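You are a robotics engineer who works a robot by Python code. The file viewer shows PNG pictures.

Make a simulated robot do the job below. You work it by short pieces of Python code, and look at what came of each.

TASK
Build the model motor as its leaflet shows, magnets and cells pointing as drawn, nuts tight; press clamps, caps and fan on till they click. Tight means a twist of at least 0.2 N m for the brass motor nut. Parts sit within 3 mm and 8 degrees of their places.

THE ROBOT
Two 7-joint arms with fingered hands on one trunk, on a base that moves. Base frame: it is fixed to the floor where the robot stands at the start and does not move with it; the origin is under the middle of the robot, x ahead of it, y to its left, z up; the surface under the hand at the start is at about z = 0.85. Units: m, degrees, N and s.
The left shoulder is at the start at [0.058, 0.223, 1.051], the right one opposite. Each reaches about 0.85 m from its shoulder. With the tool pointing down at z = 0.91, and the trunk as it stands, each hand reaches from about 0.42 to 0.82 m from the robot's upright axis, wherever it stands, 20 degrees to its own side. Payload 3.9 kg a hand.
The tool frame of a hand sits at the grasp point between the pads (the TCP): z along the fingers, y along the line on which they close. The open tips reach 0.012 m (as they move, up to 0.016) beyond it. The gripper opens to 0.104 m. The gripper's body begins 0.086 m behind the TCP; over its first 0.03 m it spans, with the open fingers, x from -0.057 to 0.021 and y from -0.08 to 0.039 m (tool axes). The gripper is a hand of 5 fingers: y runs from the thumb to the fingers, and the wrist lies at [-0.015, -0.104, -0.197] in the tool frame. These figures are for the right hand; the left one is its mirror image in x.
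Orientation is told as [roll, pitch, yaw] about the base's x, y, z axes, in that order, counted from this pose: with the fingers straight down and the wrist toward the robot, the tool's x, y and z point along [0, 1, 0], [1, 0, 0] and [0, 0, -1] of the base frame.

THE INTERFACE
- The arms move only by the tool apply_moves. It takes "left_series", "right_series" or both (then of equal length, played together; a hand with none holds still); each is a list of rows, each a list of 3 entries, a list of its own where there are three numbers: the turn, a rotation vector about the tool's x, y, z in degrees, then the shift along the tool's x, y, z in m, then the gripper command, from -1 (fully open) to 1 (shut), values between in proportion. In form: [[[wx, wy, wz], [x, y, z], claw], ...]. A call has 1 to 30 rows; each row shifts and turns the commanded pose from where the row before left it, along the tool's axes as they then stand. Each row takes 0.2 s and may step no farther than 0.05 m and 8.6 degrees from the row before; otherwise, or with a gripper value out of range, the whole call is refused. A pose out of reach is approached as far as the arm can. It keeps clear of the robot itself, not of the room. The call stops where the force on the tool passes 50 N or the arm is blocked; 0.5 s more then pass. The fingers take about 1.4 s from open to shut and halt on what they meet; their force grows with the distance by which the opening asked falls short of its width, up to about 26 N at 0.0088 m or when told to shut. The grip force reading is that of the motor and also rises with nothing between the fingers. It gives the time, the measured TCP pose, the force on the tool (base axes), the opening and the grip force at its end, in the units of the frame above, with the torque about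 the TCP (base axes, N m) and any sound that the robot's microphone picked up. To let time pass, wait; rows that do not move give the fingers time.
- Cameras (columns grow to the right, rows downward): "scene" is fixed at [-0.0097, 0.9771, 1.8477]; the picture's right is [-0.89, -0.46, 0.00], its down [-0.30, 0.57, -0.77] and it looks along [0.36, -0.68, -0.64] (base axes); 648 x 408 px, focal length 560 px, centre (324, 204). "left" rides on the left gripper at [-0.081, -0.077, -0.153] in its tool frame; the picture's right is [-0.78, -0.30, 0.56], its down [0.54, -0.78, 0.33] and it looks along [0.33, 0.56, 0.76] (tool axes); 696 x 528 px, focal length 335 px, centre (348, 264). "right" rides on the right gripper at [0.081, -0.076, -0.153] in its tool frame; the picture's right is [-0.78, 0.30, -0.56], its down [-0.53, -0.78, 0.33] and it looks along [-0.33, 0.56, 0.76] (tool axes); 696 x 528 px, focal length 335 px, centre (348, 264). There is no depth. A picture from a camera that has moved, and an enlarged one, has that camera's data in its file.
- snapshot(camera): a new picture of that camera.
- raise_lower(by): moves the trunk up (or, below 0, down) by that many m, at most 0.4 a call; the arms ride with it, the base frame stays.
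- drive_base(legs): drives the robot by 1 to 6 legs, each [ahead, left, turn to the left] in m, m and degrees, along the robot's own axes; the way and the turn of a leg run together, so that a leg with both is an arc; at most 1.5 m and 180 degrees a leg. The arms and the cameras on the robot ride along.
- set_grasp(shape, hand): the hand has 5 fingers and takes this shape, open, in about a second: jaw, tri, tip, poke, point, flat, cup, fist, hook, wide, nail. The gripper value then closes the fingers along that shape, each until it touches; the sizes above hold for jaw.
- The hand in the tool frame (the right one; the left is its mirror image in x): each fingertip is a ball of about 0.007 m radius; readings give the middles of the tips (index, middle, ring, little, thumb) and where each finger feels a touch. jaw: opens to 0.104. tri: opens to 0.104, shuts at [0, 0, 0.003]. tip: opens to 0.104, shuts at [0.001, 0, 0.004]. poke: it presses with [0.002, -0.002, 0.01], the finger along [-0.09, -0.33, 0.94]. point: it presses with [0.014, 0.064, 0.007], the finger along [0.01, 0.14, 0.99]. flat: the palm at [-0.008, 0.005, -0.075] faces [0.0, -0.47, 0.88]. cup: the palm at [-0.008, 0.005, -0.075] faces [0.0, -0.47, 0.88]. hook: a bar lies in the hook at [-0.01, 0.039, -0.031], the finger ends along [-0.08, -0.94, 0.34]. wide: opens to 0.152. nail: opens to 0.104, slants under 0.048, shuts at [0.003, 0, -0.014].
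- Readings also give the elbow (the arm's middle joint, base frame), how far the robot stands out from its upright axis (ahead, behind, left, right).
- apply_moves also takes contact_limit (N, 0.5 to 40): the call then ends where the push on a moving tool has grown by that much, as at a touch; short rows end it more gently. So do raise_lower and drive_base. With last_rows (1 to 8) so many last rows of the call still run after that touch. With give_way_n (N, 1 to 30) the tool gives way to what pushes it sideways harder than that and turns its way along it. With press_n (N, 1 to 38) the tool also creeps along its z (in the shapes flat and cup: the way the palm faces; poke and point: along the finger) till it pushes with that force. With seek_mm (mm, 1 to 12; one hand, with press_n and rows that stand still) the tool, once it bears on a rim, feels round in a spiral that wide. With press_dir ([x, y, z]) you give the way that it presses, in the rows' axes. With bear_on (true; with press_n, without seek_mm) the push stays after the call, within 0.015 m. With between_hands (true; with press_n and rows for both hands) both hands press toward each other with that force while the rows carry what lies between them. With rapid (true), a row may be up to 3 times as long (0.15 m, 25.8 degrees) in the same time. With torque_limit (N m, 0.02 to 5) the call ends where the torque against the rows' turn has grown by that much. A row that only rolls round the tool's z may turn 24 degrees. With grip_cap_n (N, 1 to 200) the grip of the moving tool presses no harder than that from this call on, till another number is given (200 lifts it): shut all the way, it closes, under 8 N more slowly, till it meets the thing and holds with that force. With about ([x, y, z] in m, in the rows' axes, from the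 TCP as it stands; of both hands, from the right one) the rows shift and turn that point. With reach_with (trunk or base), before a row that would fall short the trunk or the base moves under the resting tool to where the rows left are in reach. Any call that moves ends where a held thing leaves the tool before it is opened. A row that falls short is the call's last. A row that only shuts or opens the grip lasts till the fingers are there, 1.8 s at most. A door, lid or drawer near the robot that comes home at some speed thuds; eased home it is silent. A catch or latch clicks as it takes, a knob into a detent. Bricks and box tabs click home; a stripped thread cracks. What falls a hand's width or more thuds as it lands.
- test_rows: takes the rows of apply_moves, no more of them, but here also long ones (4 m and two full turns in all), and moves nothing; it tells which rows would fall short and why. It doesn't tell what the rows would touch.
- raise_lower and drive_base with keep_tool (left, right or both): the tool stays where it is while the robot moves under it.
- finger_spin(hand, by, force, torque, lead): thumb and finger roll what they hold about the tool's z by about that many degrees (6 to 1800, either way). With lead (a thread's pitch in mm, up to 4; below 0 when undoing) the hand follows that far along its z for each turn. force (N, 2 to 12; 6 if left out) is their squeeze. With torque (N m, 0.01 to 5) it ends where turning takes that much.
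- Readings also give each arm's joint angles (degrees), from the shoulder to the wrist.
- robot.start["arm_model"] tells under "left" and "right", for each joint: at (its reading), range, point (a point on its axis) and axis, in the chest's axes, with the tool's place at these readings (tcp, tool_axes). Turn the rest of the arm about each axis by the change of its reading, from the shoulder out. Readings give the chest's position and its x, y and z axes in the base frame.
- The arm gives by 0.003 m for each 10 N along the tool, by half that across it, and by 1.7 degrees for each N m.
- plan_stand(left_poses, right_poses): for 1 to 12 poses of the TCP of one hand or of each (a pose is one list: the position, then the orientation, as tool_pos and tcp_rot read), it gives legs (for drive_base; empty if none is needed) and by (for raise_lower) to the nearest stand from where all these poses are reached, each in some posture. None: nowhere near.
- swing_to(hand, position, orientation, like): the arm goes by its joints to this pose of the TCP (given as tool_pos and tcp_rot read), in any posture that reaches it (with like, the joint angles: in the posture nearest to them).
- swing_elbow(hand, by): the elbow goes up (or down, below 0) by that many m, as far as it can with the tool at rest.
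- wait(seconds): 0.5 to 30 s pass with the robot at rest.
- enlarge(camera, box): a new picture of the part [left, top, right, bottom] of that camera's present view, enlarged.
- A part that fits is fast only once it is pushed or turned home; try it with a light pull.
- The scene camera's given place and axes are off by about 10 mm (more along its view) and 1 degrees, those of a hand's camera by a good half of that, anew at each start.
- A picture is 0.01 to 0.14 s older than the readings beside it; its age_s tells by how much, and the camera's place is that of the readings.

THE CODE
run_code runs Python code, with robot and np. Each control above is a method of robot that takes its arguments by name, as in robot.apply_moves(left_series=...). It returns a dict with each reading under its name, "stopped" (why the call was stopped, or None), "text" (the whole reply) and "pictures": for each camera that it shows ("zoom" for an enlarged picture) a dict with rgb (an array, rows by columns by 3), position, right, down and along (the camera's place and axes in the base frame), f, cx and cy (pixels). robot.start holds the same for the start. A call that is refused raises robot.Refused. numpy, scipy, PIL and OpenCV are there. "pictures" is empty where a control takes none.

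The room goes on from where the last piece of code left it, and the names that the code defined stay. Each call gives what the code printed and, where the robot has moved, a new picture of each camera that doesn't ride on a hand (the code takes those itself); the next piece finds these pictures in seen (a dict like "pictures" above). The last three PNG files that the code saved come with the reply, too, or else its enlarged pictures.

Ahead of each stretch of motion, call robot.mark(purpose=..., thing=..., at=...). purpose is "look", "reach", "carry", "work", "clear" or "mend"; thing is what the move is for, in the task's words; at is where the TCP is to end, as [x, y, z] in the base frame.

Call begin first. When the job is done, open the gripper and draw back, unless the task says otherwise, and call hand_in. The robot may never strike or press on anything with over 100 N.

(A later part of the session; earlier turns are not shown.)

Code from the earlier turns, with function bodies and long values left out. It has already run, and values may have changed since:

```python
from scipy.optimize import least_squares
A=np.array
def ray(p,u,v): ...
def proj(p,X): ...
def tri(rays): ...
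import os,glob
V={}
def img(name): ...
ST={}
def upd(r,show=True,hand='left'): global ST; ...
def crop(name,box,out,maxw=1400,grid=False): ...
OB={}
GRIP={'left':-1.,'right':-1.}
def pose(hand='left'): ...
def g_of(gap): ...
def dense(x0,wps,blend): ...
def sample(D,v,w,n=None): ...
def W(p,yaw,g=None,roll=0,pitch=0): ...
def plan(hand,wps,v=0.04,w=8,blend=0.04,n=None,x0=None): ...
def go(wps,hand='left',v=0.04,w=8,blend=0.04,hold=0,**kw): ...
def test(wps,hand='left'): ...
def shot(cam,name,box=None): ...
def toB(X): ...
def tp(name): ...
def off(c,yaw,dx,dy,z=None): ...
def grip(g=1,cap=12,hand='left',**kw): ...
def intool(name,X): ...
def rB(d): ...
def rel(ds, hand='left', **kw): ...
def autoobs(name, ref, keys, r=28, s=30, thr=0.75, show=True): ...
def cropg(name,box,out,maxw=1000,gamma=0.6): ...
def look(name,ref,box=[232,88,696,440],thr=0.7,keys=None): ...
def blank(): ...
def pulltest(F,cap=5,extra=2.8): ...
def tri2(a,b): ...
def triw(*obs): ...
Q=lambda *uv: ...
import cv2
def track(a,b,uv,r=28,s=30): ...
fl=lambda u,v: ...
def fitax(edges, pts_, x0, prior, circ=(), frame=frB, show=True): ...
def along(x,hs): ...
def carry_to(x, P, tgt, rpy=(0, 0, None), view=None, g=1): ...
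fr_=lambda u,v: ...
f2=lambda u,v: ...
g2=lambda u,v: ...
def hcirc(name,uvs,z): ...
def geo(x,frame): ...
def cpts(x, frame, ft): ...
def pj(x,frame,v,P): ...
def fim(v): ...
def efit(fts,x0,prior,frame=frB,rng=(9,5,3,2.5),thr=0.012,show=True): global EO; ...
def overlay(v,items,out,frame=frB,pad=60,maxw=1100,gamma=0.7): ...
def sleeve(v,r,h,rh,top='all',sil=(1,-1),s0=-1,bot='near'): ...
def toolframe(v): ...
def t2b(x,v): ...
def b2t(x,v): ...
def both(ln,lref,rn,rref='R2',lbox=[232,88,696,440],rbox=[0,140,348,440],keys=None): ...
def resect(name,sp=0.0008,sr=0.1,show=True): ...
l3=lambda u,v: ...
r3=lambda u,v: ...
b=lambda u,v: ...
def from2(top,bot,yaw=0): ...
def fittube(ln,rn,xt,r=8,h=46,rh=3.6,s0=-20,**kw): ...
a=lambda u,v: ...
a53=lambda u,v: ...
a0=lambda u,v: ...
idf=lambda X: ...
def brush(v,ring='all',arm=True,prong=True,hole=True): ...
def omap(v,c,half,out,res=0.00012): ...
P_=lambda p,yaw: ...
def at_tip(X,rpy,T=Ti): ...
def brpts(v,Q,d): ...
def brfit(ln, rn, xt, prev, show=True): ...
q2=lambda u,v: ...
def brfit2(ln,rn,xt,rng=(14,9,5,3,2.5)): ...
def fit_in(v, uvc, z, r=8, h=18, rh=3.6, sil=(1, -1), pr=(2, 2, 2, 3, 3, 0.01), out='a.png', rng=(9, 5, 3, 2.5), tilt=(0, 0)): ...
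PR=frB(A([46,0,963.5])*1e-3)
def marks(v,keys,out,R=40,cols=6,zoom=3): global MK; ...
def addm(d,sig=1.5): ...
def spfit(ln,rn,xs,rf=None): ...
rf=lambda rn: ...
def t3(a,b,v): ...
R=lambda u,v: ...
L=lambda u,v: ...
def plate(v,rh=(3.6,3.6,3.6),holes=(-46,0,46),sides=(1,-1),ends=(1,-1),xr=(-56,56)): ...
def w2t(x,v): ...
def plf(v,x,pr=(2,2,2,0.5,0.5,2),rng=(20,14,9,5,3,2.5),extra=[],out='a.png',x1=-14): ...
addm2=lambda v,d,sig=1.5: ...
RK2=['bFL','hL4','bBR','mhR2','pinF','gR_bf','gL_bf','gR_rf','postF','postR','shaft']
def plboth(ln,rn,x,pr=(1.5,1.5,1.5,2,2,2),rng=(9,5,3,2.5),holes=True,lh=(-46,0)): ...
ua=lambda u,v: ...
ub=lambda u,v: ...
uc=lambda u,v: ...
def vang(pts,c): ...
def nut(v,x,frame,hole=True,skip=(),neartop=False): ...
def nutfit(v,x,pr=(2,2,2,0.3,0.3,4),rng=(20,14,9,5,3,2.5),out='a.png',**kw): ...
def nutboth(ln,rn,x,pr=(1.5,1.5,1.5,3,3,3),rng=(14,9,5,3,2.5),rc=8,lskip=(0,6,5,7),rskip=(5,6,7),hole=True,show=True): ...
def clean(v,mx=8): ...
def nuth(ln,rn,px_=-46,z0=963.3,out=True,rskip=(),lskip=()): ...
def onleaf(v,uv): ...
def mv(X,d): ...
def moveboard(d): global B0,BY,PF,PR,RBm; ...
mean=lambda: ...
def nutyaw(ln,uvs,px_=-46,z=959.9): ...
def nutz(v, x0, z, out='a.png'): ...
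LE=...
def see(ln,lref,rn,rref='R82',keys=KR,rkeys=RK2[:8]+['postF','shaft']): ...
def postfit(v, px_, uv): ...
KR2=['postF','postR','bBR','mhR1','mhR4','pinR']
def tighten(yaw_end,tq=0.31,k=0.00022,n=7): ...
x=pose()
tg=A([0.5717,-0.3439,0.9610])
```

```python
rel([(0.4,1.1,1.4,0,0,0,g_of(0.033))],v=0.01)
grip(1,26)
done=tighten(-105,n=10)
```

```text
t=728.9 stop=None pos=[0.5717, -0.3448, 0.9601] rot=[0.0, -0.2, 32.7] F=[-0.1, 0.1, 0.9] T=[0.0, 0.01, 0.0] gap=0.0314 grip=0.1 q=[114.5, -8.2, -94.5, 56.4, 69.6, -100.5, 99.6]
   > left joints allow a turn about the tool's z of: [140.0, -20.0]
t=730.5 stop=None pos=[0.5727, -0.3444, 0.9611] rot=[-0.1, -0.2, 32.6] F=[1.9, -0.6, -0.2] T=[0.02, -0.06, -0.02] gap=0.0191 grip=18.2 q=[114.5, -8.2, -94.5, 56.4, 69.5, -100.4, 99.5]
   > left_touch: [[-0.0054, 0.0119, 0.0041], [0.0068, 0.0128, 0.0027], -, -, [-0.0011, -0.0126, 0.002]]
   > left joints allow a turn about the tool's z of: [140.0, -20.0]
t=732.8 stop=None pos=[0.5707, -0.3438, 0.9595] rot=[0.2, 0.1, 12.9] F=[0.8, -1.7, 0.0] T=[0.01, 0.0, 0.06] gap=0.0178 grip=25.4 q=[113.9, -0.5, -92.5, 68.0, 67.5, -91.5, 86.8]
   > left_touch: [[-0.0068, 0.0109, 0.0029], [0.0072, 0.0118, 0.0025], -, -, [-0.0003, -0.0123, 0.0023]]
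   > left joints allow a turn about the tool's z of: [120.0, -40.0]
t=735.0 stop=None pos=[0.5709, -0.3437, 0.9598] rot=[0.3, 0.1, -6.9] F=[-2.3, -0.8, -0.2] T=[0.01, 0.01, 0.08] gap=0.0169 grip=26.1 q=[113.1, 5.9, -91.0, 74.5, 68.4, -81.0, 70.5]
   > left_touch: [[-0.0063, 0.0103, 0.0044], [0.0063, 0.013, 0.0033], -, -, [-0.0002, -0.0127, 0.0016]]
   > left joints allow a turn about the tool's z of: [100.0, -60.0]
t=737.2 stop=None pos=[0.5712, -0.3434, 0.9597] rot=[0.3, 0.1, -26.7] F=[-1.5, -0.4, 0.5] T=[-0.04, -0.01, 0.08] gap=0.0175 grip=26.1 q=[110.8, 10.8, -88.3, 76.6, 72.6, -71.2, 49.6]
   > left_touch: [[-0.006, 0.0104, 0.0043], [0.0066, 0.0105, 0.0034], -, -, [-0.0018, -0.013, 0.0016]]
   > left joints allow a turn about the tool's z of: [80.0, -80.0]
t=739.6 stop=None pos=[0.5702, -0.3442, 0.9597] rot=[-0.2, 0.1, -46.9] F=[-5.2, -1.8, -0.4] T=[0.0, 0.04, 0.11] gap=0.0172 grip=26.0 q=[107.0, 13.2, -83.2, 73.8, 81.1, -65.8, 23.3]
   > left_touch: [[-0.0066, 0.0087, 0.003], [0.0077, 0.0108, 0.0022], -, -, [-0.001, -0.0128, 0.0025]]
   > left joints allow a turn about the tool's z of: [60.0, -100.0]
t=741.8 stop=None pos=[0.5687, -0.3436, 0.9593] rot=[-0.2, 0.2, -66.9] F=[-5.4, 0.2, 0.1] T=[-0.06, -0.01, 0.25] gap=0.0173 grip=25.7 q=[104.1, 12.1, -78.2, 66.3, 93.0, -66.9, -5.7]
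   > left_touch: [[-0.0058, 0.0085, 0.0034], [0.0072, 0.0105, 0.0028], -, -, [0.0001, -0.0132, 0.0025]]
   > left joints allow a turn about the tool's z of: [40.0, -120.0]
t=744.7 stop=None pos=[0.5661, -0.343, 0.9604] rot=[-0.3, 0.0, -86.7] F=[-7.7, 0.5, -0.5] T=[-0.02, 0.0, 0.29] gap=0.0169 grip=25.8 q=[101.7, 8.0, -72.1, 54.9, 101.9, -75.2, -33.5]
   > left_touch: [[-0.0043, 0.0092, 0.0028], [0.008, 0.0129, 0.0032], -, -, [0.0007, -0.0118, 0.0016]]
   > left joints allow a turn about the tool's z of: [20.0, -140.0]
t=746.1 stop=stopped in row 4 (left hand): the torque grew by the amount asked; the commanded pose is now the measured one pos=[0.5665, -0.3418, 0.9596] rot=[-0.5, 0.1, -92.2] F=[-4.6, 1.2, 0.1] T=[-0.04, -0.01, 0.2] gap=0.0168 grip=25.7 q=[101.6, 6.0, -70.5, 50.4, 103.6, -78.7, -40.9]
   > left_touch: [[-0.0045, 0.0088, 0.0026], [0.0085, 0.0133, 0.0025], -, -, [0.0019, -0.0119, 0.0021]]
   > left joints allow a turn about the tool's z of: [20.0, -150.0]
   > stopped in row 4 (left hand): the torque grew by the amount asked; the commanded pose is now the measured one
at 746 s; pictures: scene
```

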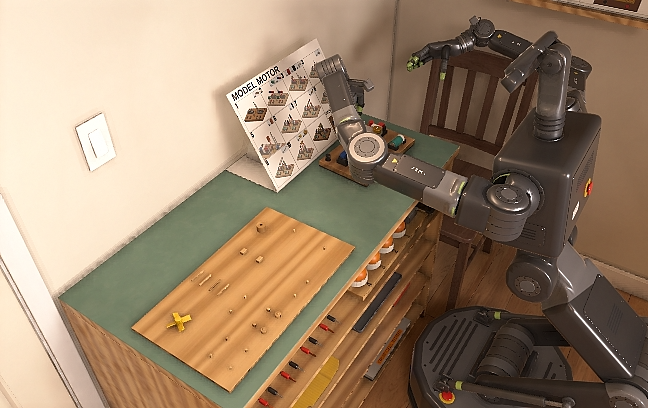

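```python
shot('left','L162',[232,176,696,528]); shot('right','R92',[0,140,348,440])
for n,o,r in (('L162','a.png',450),('R92','b.png',300)):
    u,v=proj(V[n],PR)[0]; print(u,v); cropg(n,[u-r,v-r*0.7,u+r,v+r*0.8],o,maxw=900)
autoobs('R92','R91',RK2[:8]+['postF','shaft'],r=40,s=45,thr=0.7,show=False)
for k in RK2[:8]+['postF','shaft']:
    if ('R92',k) in OB and ('R91',k) in OB: print(k,np.round(A(OB[('R92',k)][:2])-A(OB[('R91',k)][:2]),1))
print('leaflet',track('R91','R92',(1150,1400)),track('R91','R92',(640,1330)))
```

```text
1946.9691965690065 1996.7826242751553
a.png origin [1496, 1681] scale 1.0
855.9818402300871 1491.4033111547974
b.png origin [555, 1281] scale 1.5
bFL [ 3.7 -0.1]
hL4 [3.7 0.1]
bBR [3.  0.9]
mhR2 [3.6 0.5]
pinF [4.  0.2]
gR_bf [3.5 0.4]
gR_rf [3.4 0.8]
postF [5.1 0.7]
shaft [4.1 0.8]
leaflet (array([1152.9044, 1401.0426]), 0.9926367402076721) (array([ 611.814, 1360.   ]), 0.46750402450561523)
at 746 s; pictures: a.png, b.png
```

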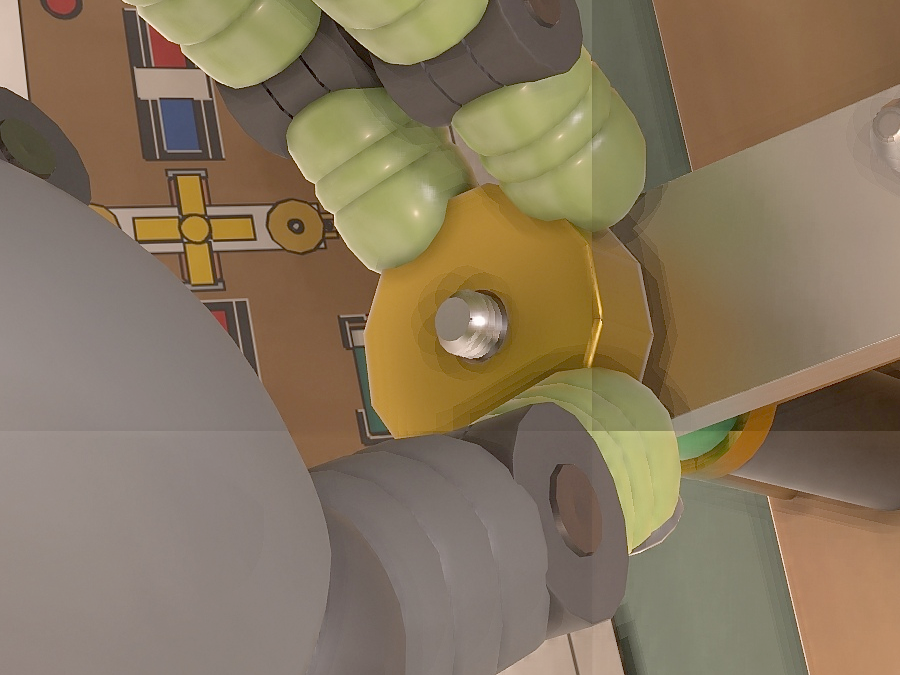

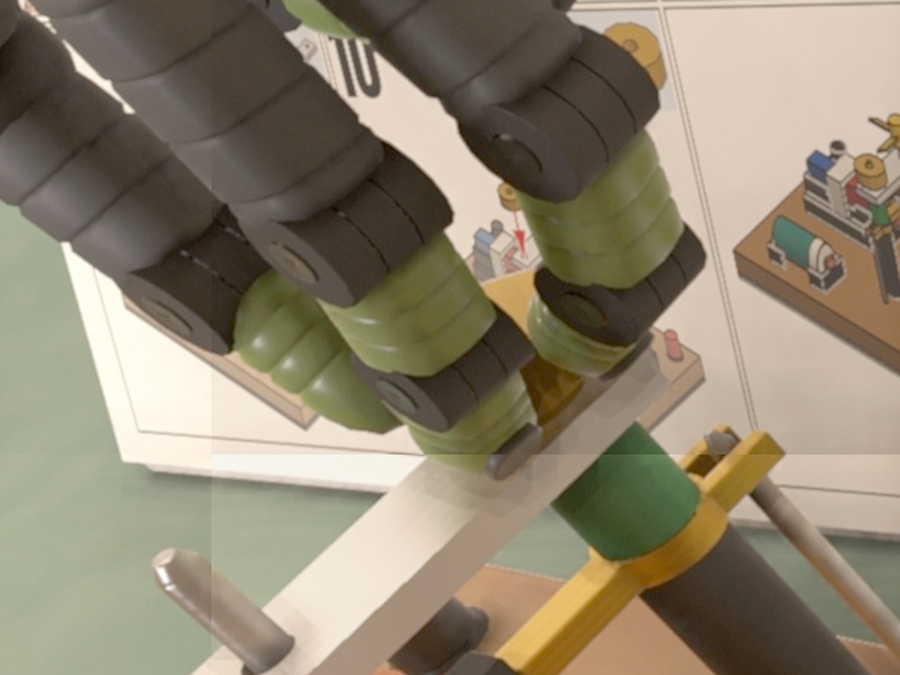

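```python
FAN=A([0.6153,0.440,0.8748])
c=[]
for n,m in V.items():
    if m['cam']!='left' or not os.path.exists(f'views/{n}.jpg'): continue
    d=(FAN-A(m['position']))@A(m['along'])
    if d<0.05: continue
    u,v=proj(m,FAN)[0]
    if 100<u<4076 and 100<v<3068:
        im=img(n)
        if im[int(v)-20:int(v)+20,int(u)-20:int(u)+20].max()>0:
            p=im[int(v),int(u)]; c.append((round(float(np.linalg.norm(FAN-A(m['position']))),3),n,int(u),int(v),p.tolist(),np.round(m['position'],3).tolist()))
for k in sorted(c)[:20]: print(k)
```

```text
(0.157, 'L25', 2970, 1642, [239, 170, 30], [0.588, 0.389, 1.021])
(0.178, 'L24', 3042, 1756, [234, 166, 29], [0.589, 0.391, 1.044])
(0.23, 'L100', 1702, 1643, [72, 70, 29], [0.601, 0.266, 1.025])
(0.231, 'L101', 1669, 1638, [71, 58, 52], [0.602, 0.263, 1.023])
(0.234, 'L19', 1468, 2053, [67, 54, 45], [0.619, 0.256, 1.02])
(0.251, 'L18', 1662, 2089, [64, 54, 44], [0.619, 0.259, 1.048])
(0.252, 'L99', 1855, 1706, [73, 63, 61], [0.599, 0.263, 1.054])
(0.259, 'L58', 2487, 1063, [254, 187, 36], [0.502, 0.312, 1.069])
(0.267, 'L64', 2473, 1141, [225, 161, 29], [0.454, 0.379, 1.079])
(0.292, 'L12', 1445, 2451, [83, 72, 68], [0.512, 0.24, 1.06])
(0.341, 'L54', 1419, 1062, [255, 202, 60], [0.453, 0.183, 1.029])
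(0.351, 'L53', 1525, 1159, [242, 180, 47], [0.457, 0.182, 1.052])
(0.548, 'L2', 1028, 2634, [253, 207, 69], [0.381, 0.034, 1.159])
(0.577, 'L0', 1901, 1614, [255, 206, 51], [0.289, 0.202, 1.286])
(0.721, 'L1', 1262, 2238, [159, 144, 141], [0.285, -0.052, 1.286])
at 746 s; pictures: none, as the robot has not moved
```

```python
for n,o,r in (('L25','a.png',520),('L58','b.png',300),('L64','c.png',300)):
    u,v=proj(V[n],FAN)[0]; crop(n,[u-r,v-r*0.85,u+r,v+r*0.95],o,maxw=1040 if r>400 else 900)
```

```text
a.png origin [2450, 1200] scale 1.0
b.png origin [2187, 808] scale 1.5
c.png origin [2173, 886] scale 1.5
at 746 s; pictures: a.png, b.png, c.png
```

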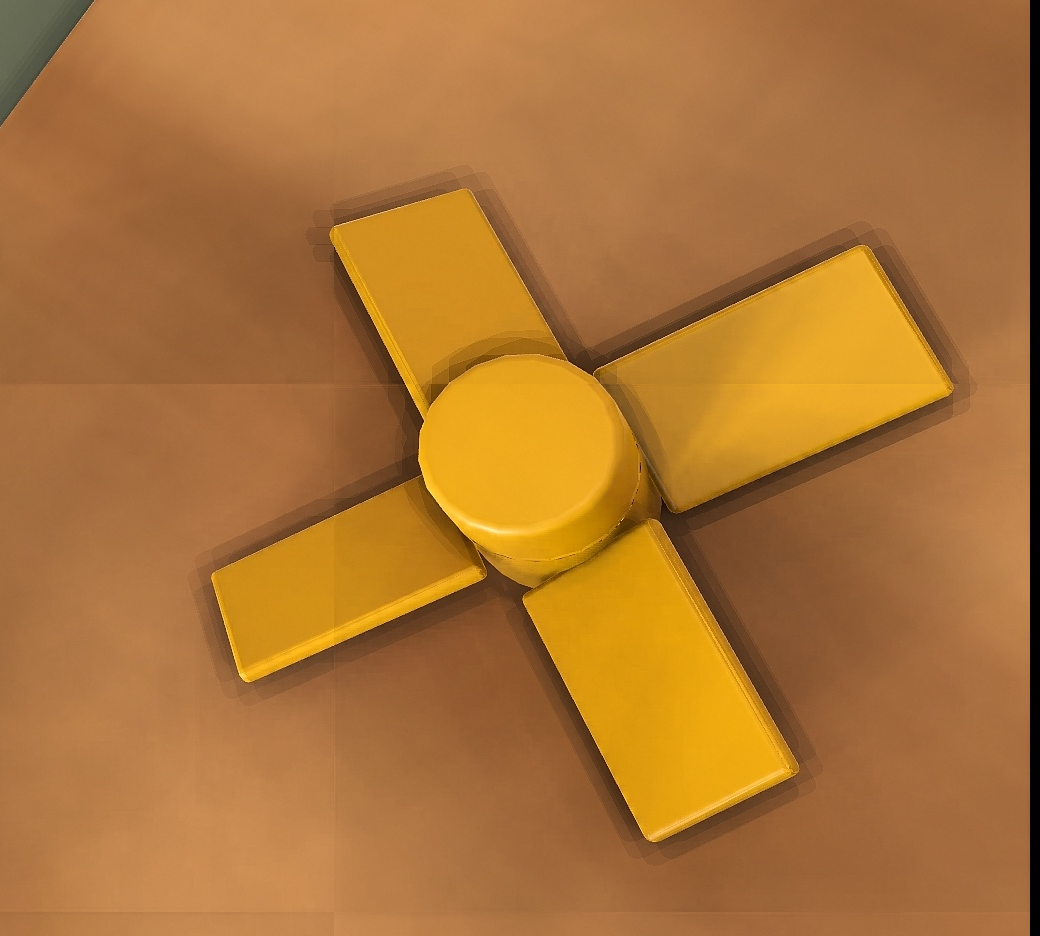

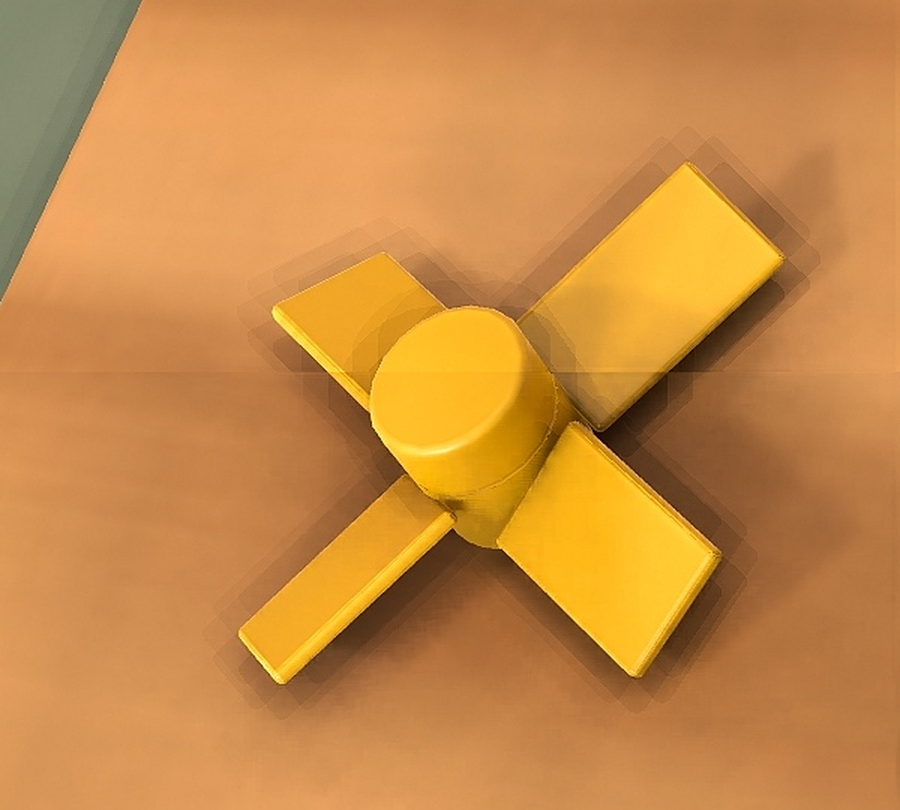

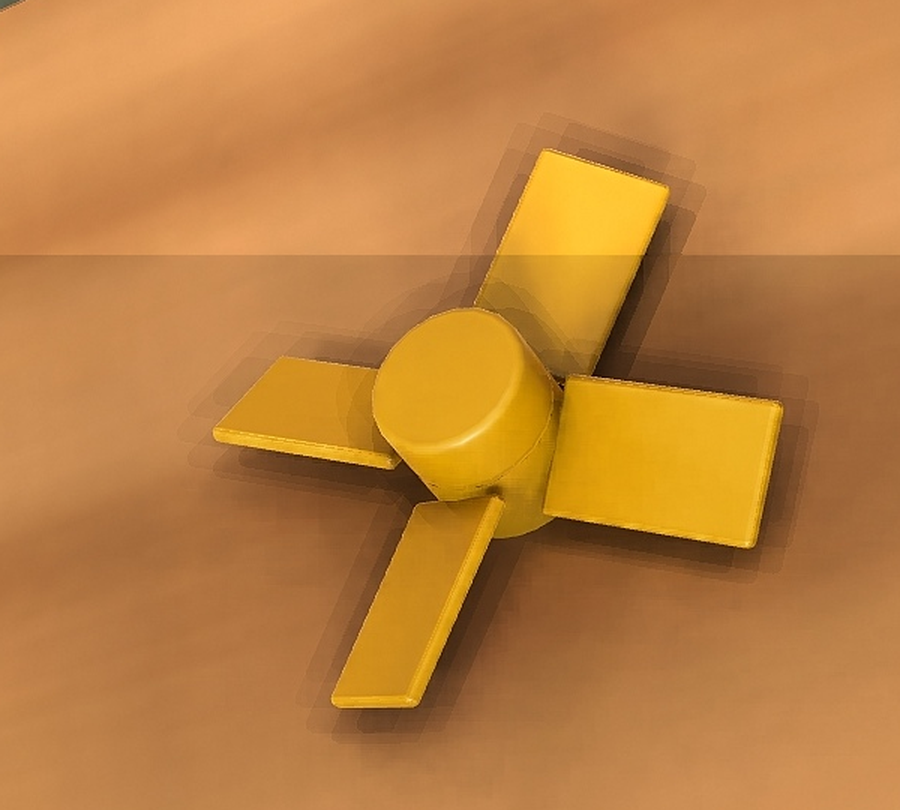

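```python
for n in ('L25','L58','L64','L54','L53'): print(n,[k for (v,k) in OB if v==n], np.round((A(V[n]['position'])-V[n]['nom']['position'])*1e3,1), np.round(V[n]['x'],3))
```

```text
L25 ['fan'] [ 3.5 -0.3 -3.9] [ 0.553  0.497  0.874  0.2    0.    60.1  ]
L58 ['tube1', 'green2', 'fan'] [ 4.3 -1.3 -3.1] [ 0.495  0.426  0.921  0.1    0.1   44.9  ]
L64 ['tube2', 'green2', 'fan'] [ 2.7 -4.  -4. ] [ 0.505  0.48   0.93  -0.1    0.    15.1  ]
L54 [] [ 3.5 -3.  -3.9] [ 0.476  0.295  0.881 -0.1   -0.2   29.8  ]
L53 ['green1', 'peg1', 'nut2', 'br2', 'comm'] [ 2.4 -3.3 -2.3] [ 0.48   0.293  0.903  0.    -0.2   29.8  ]
at 746 s; pictures: none, as the robot has not moved
```

```python
c25=[(866,249),(950,388),(794,768),(653,835),(246,676),(215,579),(335,233),(466,192),(522,442)]
c58=[(688,166),(780,259),(717,553),(637,673),(280,678),(242,635),(277,310),(386,255),(448,380)]
c64=[(547,152),(666,187),(779,404),(750,543),(414,699),(335,698),(217,431),(284,359),(448,379)]
PT=[]
for a,b,c in zip(c25,c58,c64):
    X,e=tri([ray(V['L25'],*(A(a)+[2450,1200])),ray(V['L58'],*(A(b)/1.5+[2187,808])),ray(V['L64'],*(A(c)/1.5+[2173,886]))]); PT.append(X*1e3)
    print(np.round(X*1e3,2),np.round(A(e)*1e3,2))
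PT=A(PT); cc=PT[:8].mean(0); print(cc)
for i in range(4):
    m=(PT[2*i]+PT[2*i+1])/2-cc; w=PT[2*i+1]-PT[2*i]; print(np.round(np.hypot(*m[:2]),2),np.round(np.degrees(np.arctan2(m[1],m[0])),1),np.round(np.linalg.norm(w),2),np.round(np.degrees(np.arcsin(w[2]/np.linalg.norm(w))),1))
```

```text
[638.86 428.87 869.08] [0.06 0.04 0.07]
[633.   420.64 864.74] [0.05 0.2  0.16]
[604.35 415.69 868.68] [0.01 0.02 0.02]
[596.12 421.67 863.72] [0.03 0.05 0.04]
[590.92 450.55 868.7 ] [0.08 0.08 0.02]
[596.53 458.75 864.68] [0.17 0.11 0.23]
[625.6  463.63 869.25] [0.19 0.07 0.25]
[633.99 457.92 864.49] [0.1  0.13 0.13]
[615.17 439.82 875.58] [0.17 0.1  0.1 ]
[614.9195 439.7184 866.6677]
25.79 -35.5 10.99 -23.2
25.65 -124.9 11.32 -26.0
25.93 144.8 10.72 -22.0
25.78 54.8 11.21 -25.1
at 746 s; pictures: none, as the robot has not moved
```

```python
for i in range(128,158):
    n=f'L{i}'
    if n in V:
        t=V[n]['tips']*1e3; print(n,np.round(V[n]['x'],3).tolist(),np.round(t[0],1),np.round(t[1],1),np.round(t[4],1))
print(np.round(toB(V['R92']['position'])*1e3,1))
```

```text
L128 [0.539, 0.22, 0.895, -0.1, -0.1, 33.4] [ 0.3 27.2  4.3] [  8.8  -5.4 -46.9] [ -0.1 -28.1   2.8]
L129 [0.544, 0.217, 0.876, -0.1, -0.1, 33.4] [-1.6 26.2  4.4] [  8.8  -5.4 -46.9] [ -0.5 -26.9   3.4]
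L130 [0.543, 0.218, 0.874, -0.1, 0.0, 33.4] [ 0.2 16.8  4. ] [  8.7  -4.2 -50.5] [  0.1 -17.7   3.2]
L131 [0.48, -0.332, 0.989, 0.2, 0.5, 10.1] [ 0.2 16.8  4. ] [  8.7  -3.1 -58.9] [  0.1 -17.7   3.2]
L132 [0.482, -0.333, 0.978, 0.1, -0.5, 10.0] [ 0.2 16.8  4. ] [  8.7  -3.1 -58.9] [  0.1 -17.7   3.2]
L133 [0.482, -0.333, 0.972, 0.1, -0.6, 10.1] [ 0.2 16.8  4. ] [  8.7  -3.1 -58.9] [  0.6 -17.9   3.1]
L134 [0.483, -0.332, 0.965, 0.1, -0.5, 10.0] [ 0.2 16.8  4. ] [  8.7  -3.1 -58.9] [ -0.2 -17.8   3.6]
L135 [0.483, -0.333, 0.964, 0.1, -0.5, 10.0] [ 0.  16.3  4.1] [  8.7  -3.1 -58.9] [ -0.2 -17.8   3.6]
L136 [0.482, -0.332, 0.962, 0.1, -0.5, 10.0] [-2.3 21.4  3.6] [  7.9  -3.1 -52.3] [  1.9 -23.5   2.6]
L137 [0.488, -0.345, 0.966, -0.4, -0.3, 32.0] [-0.3 27.8  3.9] [  8.6  -3.3 -47.3] [ -0.2 -28.5   2.8]
L138 [0.482, -0.329, 0.984, 0.1, -0.1, 31.2] [-9.3 24.8  4.5] [ 8.9 26.5  4.4] [  0.2 -25.5   3.4]
L139 [0.481, -0.329, 0.962, 0.1, -0.1, 31.2] [-9.3 24.8  4.5] [ 8.9 26.5  4.4] [  0.  -26.3   3.8]
L140 [0.481, -0.33, 0.961, 0.0, -0.2, 10.1] [-9.8 13.6  4.4] [ 9.8 17.   3. ] [ -2.  -16.1   2.9]
L141 [0.479, -0.328, 0.96, 0.1, 0.4, -10.1] [-9.2 14.6  2.9] [ 9.5 15.8  2.7] [ -2.  -16.1   2.9]
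L142 [0.476, -0.33, 0.96, -0.2, -0.1, -48.8] [-8.6 10.8  2.5] [ 8.3 18.1  3.5] [  0.3 -15.1   2.3]
L143 [0.476, -0.329, 0.96, -0.2, 0.0, -48.8] [-8.6 26.1  4.1] [ 9.3 27.3  3.1] [  0.2 -27.1   3.7]
L144 [0.48, -0.326, 0.961, -0.2, -0.3, -55.4] [-8.6 26.1  4.1] [ 8.  25.9  3.8] [  0.2 -27.1   3.7]
L145 [0.483, -0.325, 0.959, 0.3, -0.1, -84.1] [-10.8  13.7   4.1] [ 9.2 13.1  4.1] [ -1.5 -16.3   1.8]
L146 [0.647, 0.173, 0.895, -0.3, -0.1, 19.4] [-0.8 27.5  3.9] [  9.3  -4.3 -48.4] [  0.3 -27.4   3.4]
L147 [0.649, 0.172, 0.873, 0.3, 0.1, 19.5] [-0.4 25.1  4.2] [  9.3  -4.3 -48.4] [  0.2 -25.8   2.8]
L148 [0.649, 0.172, 0.873, 0.2, 0.0, 19.3] [-0.5 17.2  4.3] [  7.8  -2.7 -52.9] [  0.  -18.1   3.4]
L149 [0.571, -0.345, 0.988, -0.1, 0.0, 19.6] [-0.5 17.2  4.3] [  8.4  -1.8 -57.8] [  0.  -18.1   3.4]
L150 [0.571, -0.345, 0.988, -0.1, 0.0, 19.6] [-0.5 17.2  4.3] [  8.4  -1.8 -57.8] [  0.  -18.1   3.4]
L151 [0.574, -0.343, 0.979, 0.9, -0.3, 19.8] [-0.5 17.2  4.3] [  8.4  -1.8 -57.8] [ -2.5 -18.6   2.9]
L152 [0.572, -0.342, 0.978, 0.8, -0.3, 19.7] [-0.5 17.2  4.3] [  8.4  -1.8 -57.8] [ -1.3 -18.4   3.1]
L153 [0.57, -0.343, 0.966, 0.9, -0.3, 19.7] [-0.5 17.2  4.3] [  8.4  -1.8 -57.8] [ -1.3 -18.4   3.1]
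L154 [0.571, -0.344, 0.959, 0.8, -0.3, 19.7] [-0.9 22.5  4.1] [  7.3  -3.1 -50.2] [ -1.4 -22.3   2.9]
L155 [0.571, -0.344, 0.959, 0.8, -0.3, 19.7] [-0.5 21.9  4.5] [  8.   -4.1 -50. ] [  0.  -23.7   2.5]
L156 [0.57, -0.345, 0.982, 0.0, 0.2, 32.7] [-8.3 24.5  4.1] [ 9.2 25.   3.6] [ -0.4 -26.4   1.9]
L157 [0.572, -0.344, 0.961, 0.0, 0.2, 32.7] [-8.3 24.5  4.1] [ 9.2 25.   3.6] [ -0.4 -26.4   1.9]
[ -98.5 -416.6 1143.9]
at 746 s; pictures: none, as the robot has not moved
```

```python
x=pose()
g38=g_of(0.038)
path=[W([x[0]+0.002,x[1],0.985],x[5],g38),W([0.56,-0.33,1.015],-85,g38),W([0.55,-0.15,1.02],-45,g38),W([0.58,0.25,0.98],18,g38),W([0.6116,0.4408,0.935],31,g38),W([0.6116,0.4408,0.905],31,g38)]
test(path)
print(len(plan('left',path,0.04,8,0.03)))
print(LE if 'LE' in globals() else None)
```

```text
every row is in reach
left fingertips at the last pose, as now bent (base frame): [[0.633, 0.438, 0.9], [0.628, 0.456, 0.9], [0.603, 0.459, 0.968], [0.596, 0.469, 0.973], [0.606, 0.43, 0.901]]
25
[ 0.0001 -0.0023  0.0006]
at 746 s; pictures: scene
```

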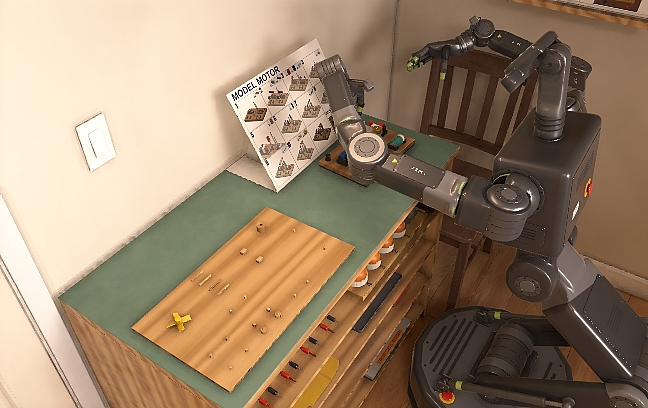

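```python
robot.mark(purpose='clear',thing='brass motor nut',at=[float(x[0]),float(x[1]),1.0])
grip(g38,26)
x=pose()
path=[W([x[0]+0.001,x[1],1.0],x[5],g38),W([0.555,-0.15,1.02],-45,g38),W([0.58,0.25,0.98],18,g38),W([0.6116,0.4408,0.94],31,g38),W([0.6116,0.4408,0.905],31,g38)]
D=dense(np.r_[x,g38],path,0.02); print(np.round(D[D[:,2].argmax()//60*0:200:20,:3],4) if False else '')
S=A(sample(D,0.04,8,None)); print(np.round(S[:4],4))
```

```text
t=748.1 stop=None pos=[0.5668, -0.3432, 0.9602] rot=[-0.5, 0.2, -92.2] F=[0.1, 0.1, -0.2] T=[0.0, -0.01, 0.03] gap=0.0384 grip=0.0 q=[101.6, 6.0, -70.5, 50.4, 103.6, -78.8, -40.8]
   > left joints allow a turn about the tool's z of: [20.0, -150.0]

[[  0.5672  -0.3432   0.9762  -0.2994   0.1198 -92.2      0.2692]
 [  0.5669  -0.3292   1.0009  -0.0064   0.0026 -88.7717   0.2692]
 [  0.5647  -0.2965   1.0048   0.       0.     -80.7873   0.2692]
 [  0.5625  -0.2638   1.0082   0.       0.     -72.8028   0.2692]]
at 748 s; pictures: scene
```

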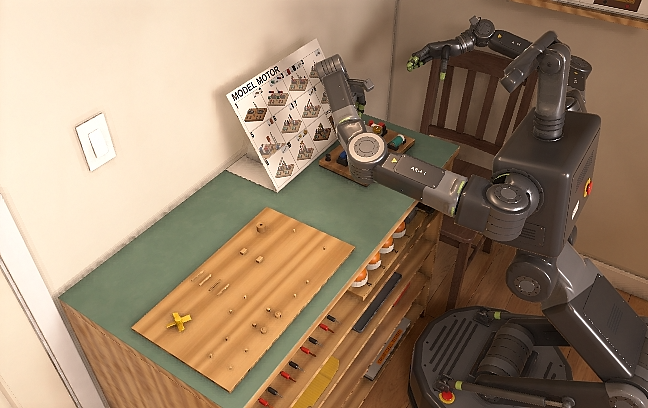

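```python
robot.mark(purpose='reach',thing='yellow fan',at=[0.615,0.44,0.876])
path=[W([x[0]+0.001,x[1],1.015],x[5],g38),W([0.555,-0.15,1.02],-45,g38),W([0.58,0.25,0.98],18,g38),W([0.6116,0.4408,0.94],31,g38),W([0.6116,0.4408,0.905],31,g38)]
r=go(path,v=0.038,w=8,blend=0.025,grip_cap_n=8)
r=upd(robot.set_grasp(shape='tip',hand='left')); GRIP['left']=-1
shot('left','L163',[232,176,580,528])
u,v=proj(V['L163'],FAN)[0]; print(u,v); crop('L163',[u-450,v-400,u+450,v+450],'a.png',maxw=900)
print(ST['left_fingertips'])
```

```text
t=754.5 stop=None pos=[0.6187, 0.438, 0.9022] rot=[-0.4, 0.0, 30.3] F=[-0.8, -0.4, -0.9] T=[0.04, 0.03, -0.01] gap=0.0385 grip=0.1 q=[99.3, 63.8, -75.1, 34.3, 73.3, -61.6, 7.8]
   > left joints allow a turn about the tool's z of: [10.0, -50.0]
t=755.4 stop=None pos=[0.6187, 0.438, 0.9027] rot=[-0.4, 0.1, 30.3] F=[-0.2, 1.2, -0.5] T=[-0.03, 0.0, -0.02] gap=0.1 grip=0.2 q=[99.3, 63.7, -75.1, 34.3, 73.2, -61.6, 7.7]
2150.2155166590665 2059.884790451549
a.png origin [1700, 1659] scale 1.0
[[-0.0002, 0.0551, 0.0045], [0.0084, -0.0029, -0.0451], [0.0246, -0.0075, -0.0549], [0.036, -0.0092, -0.0616], [0.0003, -0.0587, 0.0014]]
at 755 s; pictures: scene, a.png
```

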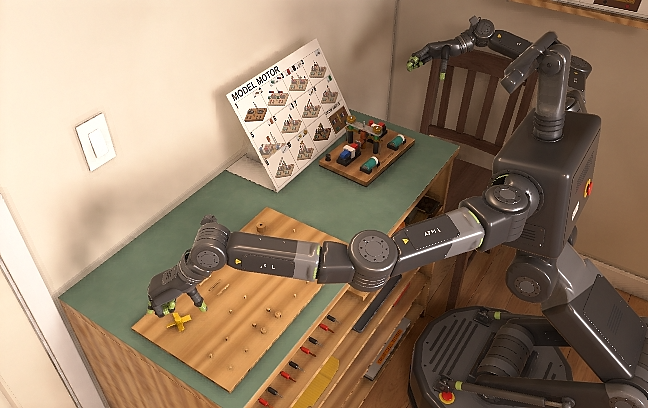

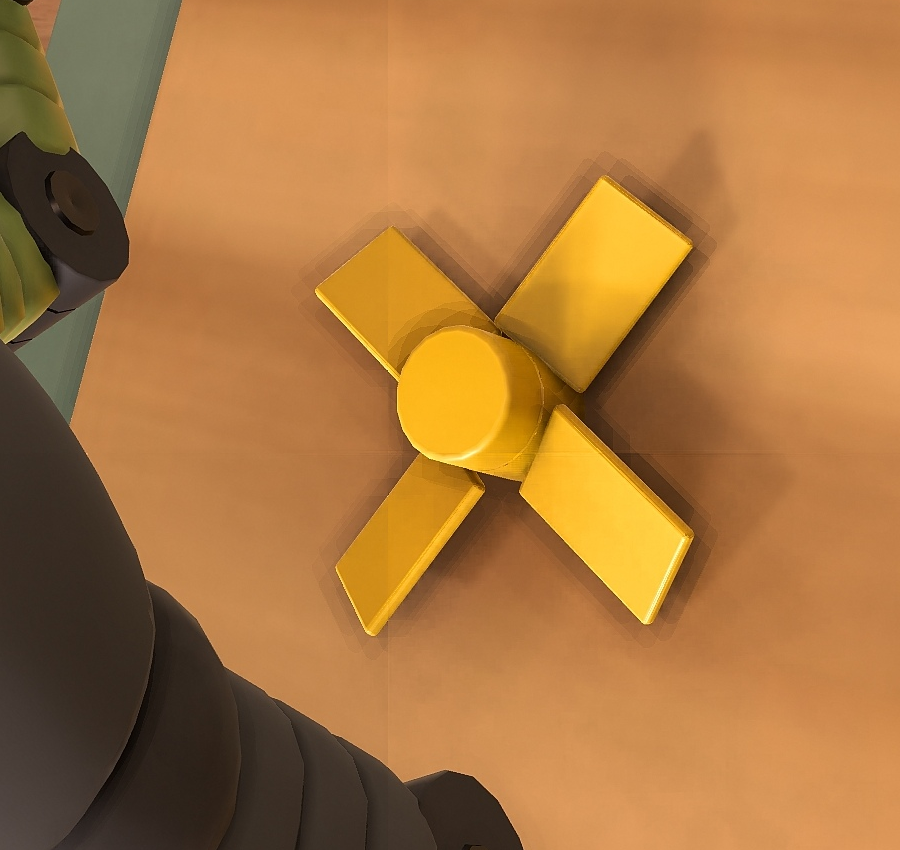

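```python
FD=dict(r1=26.0,w=6.0,t=0.8,p=25.0,zc=-9.3,rh=8.0)
def fan(v,x,frame,D=None,skip=(),hub=True,r0=12,bot=False):
    D=D or FD; c,R=geo(x,frame); cam=(A(V[v]['position'])-c)@R*1e3; f=[]; b=0.12
    for k in range(4):
        a=np.radians(90*k); e=A([np.cos(a),np.sin(a),0]); t0=A([-e[1],e[0],0]); p=np.radians(D['p']); z=A([0,0,1.])
        t=t0*np.cos(p)+z*np.sin(p); n=z*np.cos(p)-t0*np.sin(p); o=A([0,0,D['zc']]); up=np.sign(n@(cam-o))
        P=lambda r,s,h:tuple(o+r*e+s*t+h*n)
        for j,s in enumerate((1,-1)):
            if (k,j) in skip or k in skip: continue
            vis=s*t@(cam-o-s*D['w']*t-18*e)>0; h=(-up if vis else up)*(D['t']-b)
            f.append(('l',v,P(r0+2,s*(D['w']-b),h),P(D['r1']-1.2,s*(D['w']-b),h)))
        if (k,2) in skip or k in skip: continue
        vis=e@(cam-o-D['r1']*e)>0; h=(-up if vis else up)*(D['t']-b)
        f.append(('l',v,P(D['r1']-b,-D['w']+1.2,h),P(D['r1']-b,D['w']-1.2,h)))
    if hub: f.append(('c',v,-0.35,D['rh']-0.25,hub if hub is not True else 'far'))
    if bot: f.append(('c',v,-15.8,D['rh']-0.1,bot))
    return f
x0=A([615.1,439.8,875.3,0,0,54.8]); vs=['L25','L58','L64','L163']; XS={}
def cost(D,first=False):
    tot=0;n=0
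    for v in vs:
        xi=XS.get(v,x0); f=fan(v,xi,idf,D); x=efit(f,xi,(3,3,3,0.2,0.2,3),frame=idf,rng=(14,9,5,3) if first else (3,),show=first)
        if first: XS[v]=x
        r=np.concatenate([((pj(x,idf,vv,P)-q)*nn).sum(1) for vv,P,nn,q in EO if len(P)]); tot+=np.minimum(r**2,4).sum()+4*(sum(len(cpts(x,idf,ft)[0]) for ft in f)-len(r)); n+=len(r)
    return tot/n
import time; t0=time.time(); print(cost(FD,True),time.time()-t0)
overlay('L163',[(XS['L163'],fan('L163',XS['L163'],idf))],'a.png',frame=idf,maxw=1000)
overlay('L25',[(XS['L25'],fan('L25',XS['L25'],idf))],'b.png',frame=idf,maxw=1000)
```

```text
efit [614.74 439.37 876.83   0.07   0.1   55.16] sd [0.05 0.05 0.15 0.18 0.15 0.1 ] [(7, 2.2), (11, 1.2), (14, 0.1), (5, 3.4), (12, 0.9), (12, 0.4), (9, 3.7), (6, 0.8), (13, 0.4), (14, 0.8), (14, 0.2), (14, 0.4), (11, 0.7)]
efit [615.39 440.34 874.84   0.03  -0.03  54.83] sd [0.28 0.3  0.47 0.15 0.17 0.11] [(11, 0.3), (7, 0.7), (14, 0.0), (8, 0.6), (14, 0.1), (3, 1.1), (12, 0.3), (14, 0.2), (11, 2.0), (13, 0.2), (10, 0.4), (13, 0.2), (6, 1.5)]
efit [613.4  439.38 877.68   0.01   0.06  55.02] sd [0.31 0.12 0.43 0.16 0.17 0.13] [(13, 1.7), (11, 0.4), (14, 0.5), (9, 1.7), (14, 0.2), (14, 0.3), (14, 0.3), (12, 0.2), (13, 0.2), (14, 0.1), (13, 0.6), (12, 0.7), (6, 2.6)]
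efit [616.   439.4  875.27  -0.01  -0.05  54.9 ] sd [0.07 0.24 0.37 0.16 0.18 0.09] [(14, 0.0), (14, 0.5), (11, 1.3), (7, 1.0), (12, 0.4), (14, 0.1), (14, 0.1), (13, 1.7), (0, None), (13, 0.3), (14, 0.6), (13, 0.7), (8, 1.6)]
1.9201543471406042 5.819102048873901
a.png origin [1962, 1782] scale 1.773
b.png origin [2602, 1330] scale 1.1682
at 755 s; pictures: a.png, b.png
```

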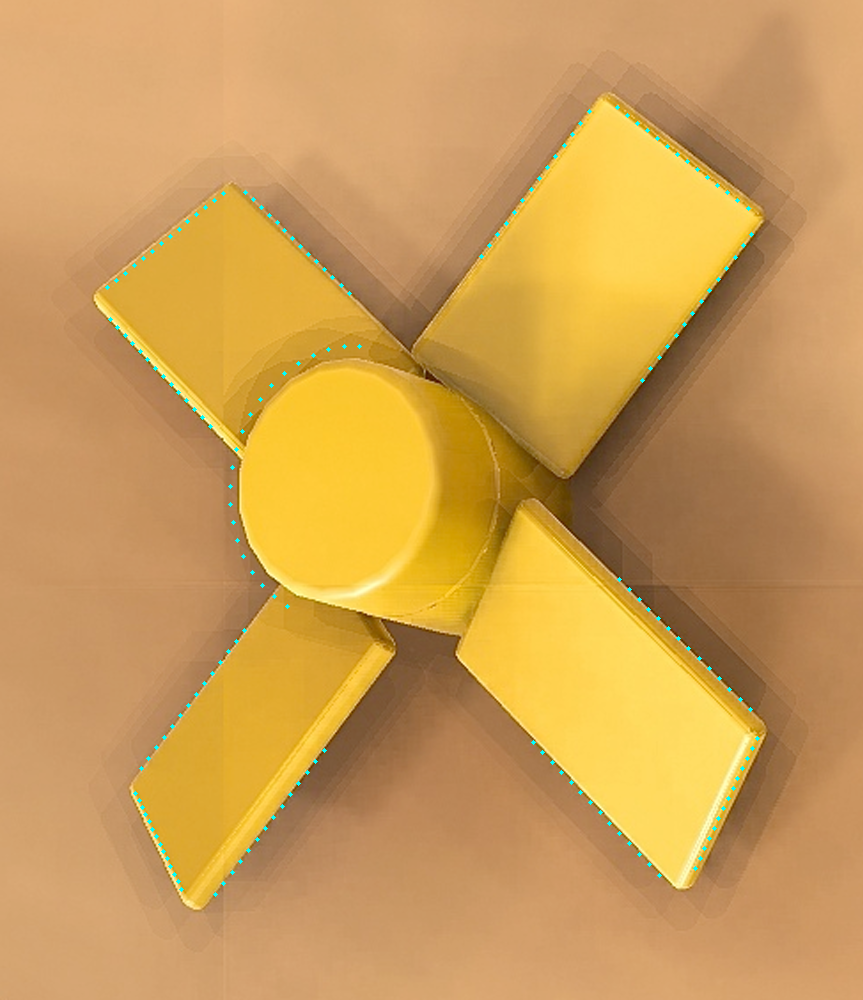

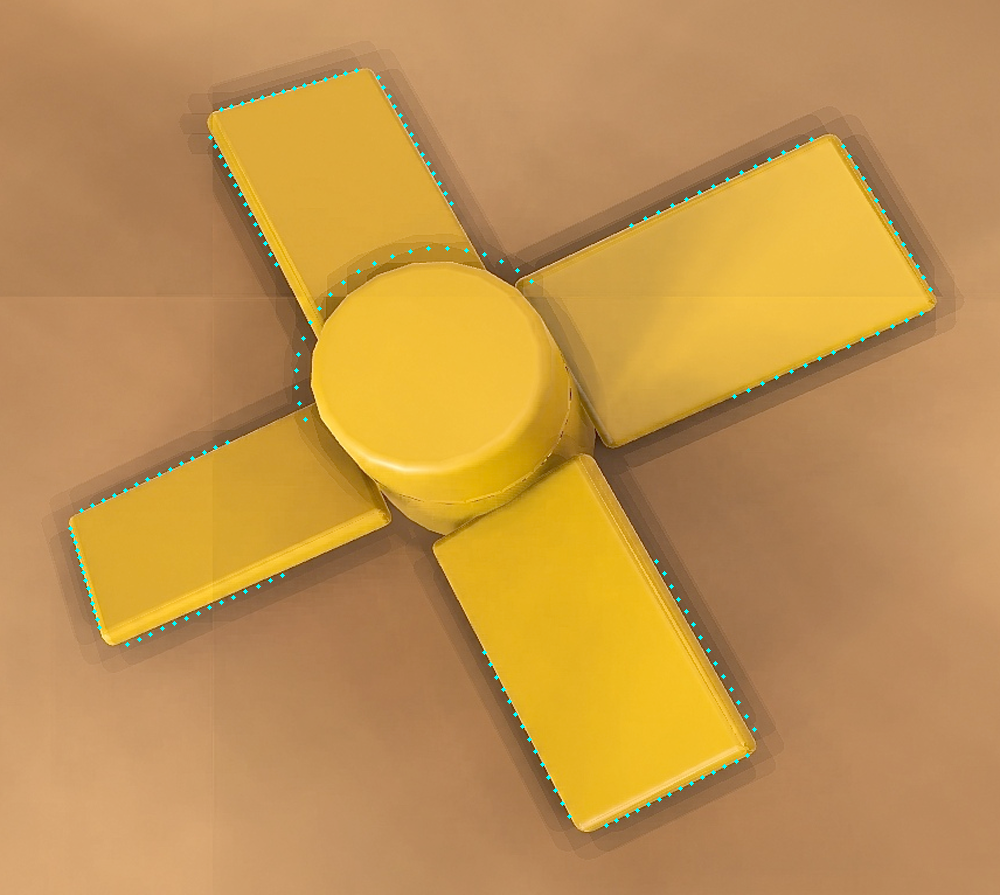

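```python
def edges(fts,x,frame,S,thr=0.012):
    out=[]
    for ft in fts:
        P,T=cpts(x,frame,ft); uv=pj(x,frame,ft[1],P); t=pj(x,frame,ft[1],P+0.05*T)-uv; t/=np.linalg.norm(t,axis=1)[:,None]; n=np.c_[-t[:,1],t[:,0]]
        s=np.arange(-S-1,S+1.01,0.5); I=fim(ft[1]); prof=0
        for k in (-1.5,0,1.5):
            Q=uv[:,None]+s[None,:,None]*n[:,None]+k*t[:,None]
            prof=prof+cv2.remap(I,Q[...,0].astype(np.float32)-0.5,Q[...,1].astype(np.float32)-0.5,cv2.INTER_LINEAR)/3
        G=np.linalg.norm(prof[:,2:]-prof[:,:-2],axis=2); s=s[1:-1]; i=np.argmax(G[:,1:-1]*np.exp(-0.5*(s[1:-1]/S)**2),1)+1; j=np.arange(len(i))
        a,b_,c_=G[j,i-1],G[j,i],G[j,i+1]; ok=(b_>thr)&(b_>=a)&(b_>=c_); d=s[i]+0.25*(a-c_)/np.minimum(a-2*b_+c_,-1e-9)
        out.append((ok,n,uv+d[:,None]*n))
    return out
ks=['r1','w','t','p','zc','rh']; FD.update(r1=26.1,w=5.6,t=0.8,p=25,zc=-9.3,rh=7.0)
pv=np.r_[[FD[k] for k in ks],np.concatenate([np.r_[XS[v][:2] if v=='L163' else x0[:2],875.3,54.9] for v in vs])]
X6=lambda q:A([q[0],q[1],q[2],0,0,q[3]])
for S in (10,6,4,3):
    D=dict(zip(ks,pv[:6])); E={v:edges(fan(v,X6(pv[6+4*i:10+4*i]),idf,D),X6(pv[6+4*i:10+4*i]),idf,S) for i,v in enumerate(vs)}
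    def res(p):
        D=dict(zip(ks,p[:6])); r=[]
        for i,v in enumerate(vs):
            x=X6(p[6+4*i:10+4*i])
            for ft,(ok,n,q) in zip(fan(v,x,idf,D),E[v]):
                e=((pj(x,idf,v,cpts(x,idf,ft)[0])-q)*n).sum(1)[ok]; f=max(S/4,0.7); r.append(np.sign(e)*f*np.sqrt(np.log1p((e/f)**2))/2)
            r.append([(x[2]-875.3)/(0.5 if v!='L163' else 5)])
        return np.concatenate(r)
    so=least_squares(res,pv,max_nfev=12); pv=so.x; print(S,np.round(pv,2),round(float(np.sqrt(np.mean(so.fun**2))),3))
FD=dict(zip(ks,[float(a) for a in pv[:6]]))
xf=X6(pv[-4:]); overlay('L163',[(xf,fan('L163',xf,idf))],'a.png',frame=idf,maxw=900); print(np.round(w2t(xf,'L163'),2))
```

```text
10 [ 26.47   6.05   0.56  24.23  -9.92   7.09 615.14 440.19 875.05  54.95 615.57 440.64 875.06  54.9  615.39 440.15 875.71  54.94 616.1  439.8  875.24  54.96] 0.358
6 [ 26.5    6.06   0.54  24.17  -9.92   7.09 615.17 440.23 874.91  54.94 615.54 440.59 875.12  54.9  615.37 440.14 875.75  54.93 616.07 439.55 875.6   54.96] 0.267
4 [ 26.5    6.07   0.54  24.27  -9.9    7.1  615.17 440.24 874.87  54.94 615.5  440.53 875.18  54.89 615.38 440.14 875.72  54.93 616.06 439.5  875.67  54.95] 0.207
3 [ 26.51   6.07   0.54  24.28  -9.92   7.09 615.18 440.25 874.85  54.94 615.5  440.52 875.2   54.88 615.4  440.14 875.71  54.94 616.06 439.48 875.72  54.95] 0.173
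a.png origin [1960, 1778] scale 1.5762
[ -0.79   2.26 -26.64   0.33  -0.16  24.56]
at 755 s; pictures: a.png
```

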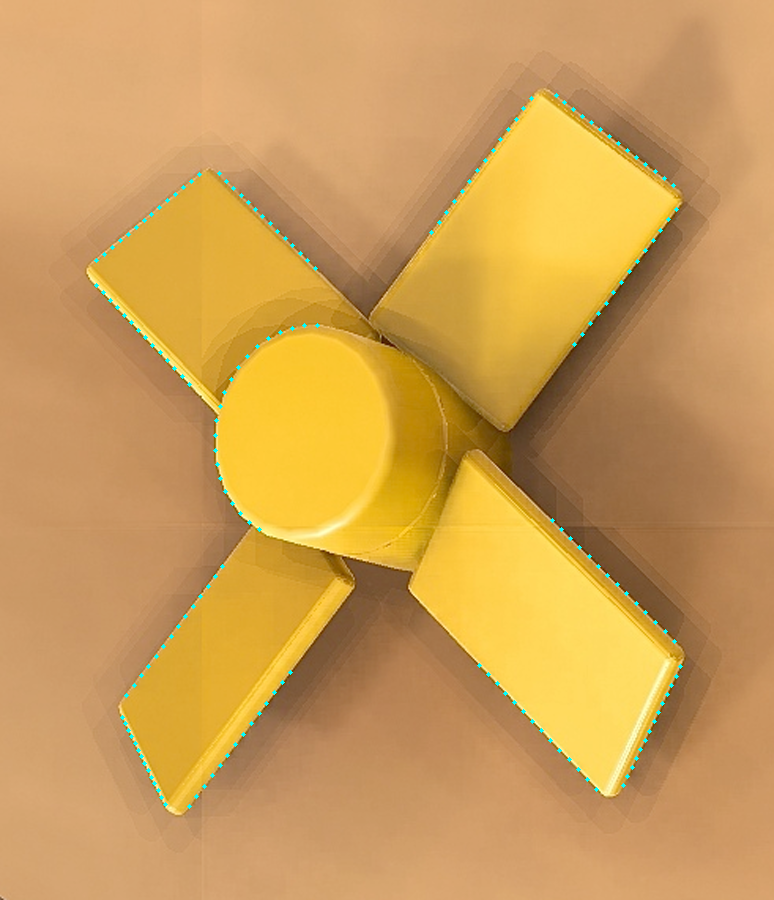

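```python
x=pose(); tgt=xf[:3]*1e-3+(x[:3]-tp('L163')[:3])
p=off(tgt,34,0.0004,0,tgt[2]+0.0022)
r=go([W([p[0],p[1],p[2]+0.010],33,g_of(0.036)),W(p,34.3,g_of(0.026))],v=0.006,w=4,blend=0.006,hold=1,grip_cap_n=8)
print(np.round(p,4),ST['left_fingertips'])
shot('left','L164',[232,176,580,528])
xt=w2t(xf,'L164'); fr=toolframe('L164')
f=fan('L164',xt,fr,skip=(1,2)); xt=efit(f,xt,(2,2,1.5,0.4,0.4,1),frame=fr,rng=(25,16,9,5,3))
overlay('L164',[(xt,fan('L164',xt,fr))],'a.png',frame=fr,maxw=1000,pad=120)
```

```text
t=757.5 stop=None pos=[0.6177, 0.4416, 0.8766] rot=[0.1, 0.0, 34.5] F=[0.0, 0.3, 0.1] T=[-0.01, 0.02, 0.02] gap=0.0241 grip=0.1 q=[95.8, 64.1, -75.7, 35.6, 71.4, -59.1, 14.1]
   > left joints allow a turn about the tool's z of: [20.0, -40.0]
[0.6173 0.4396 0.8783] [[-0.0011, 0.0153, 0.003], [0.0093, -0.0031, -0.0491], [0.0252, -0.0071, -0.0567], [0.0355, -0.0083, -0.0633], [0.0, -0.0179, 0.0022]]
efit [-2.54 -1.71 -1.1  -0.02 -0.01 20.59] sd [0.17 0.15 0.31 0.27 0.28 0.16] [(14, 0.1), (5, 1.5), (5, 0.5), (13, 0.1), (14, 0.1), (14, 0.1), (20, 0.3)]
a.png origin [1797, 1657] scale 1.3643
at 758 s; pictures: scene, a.png
```

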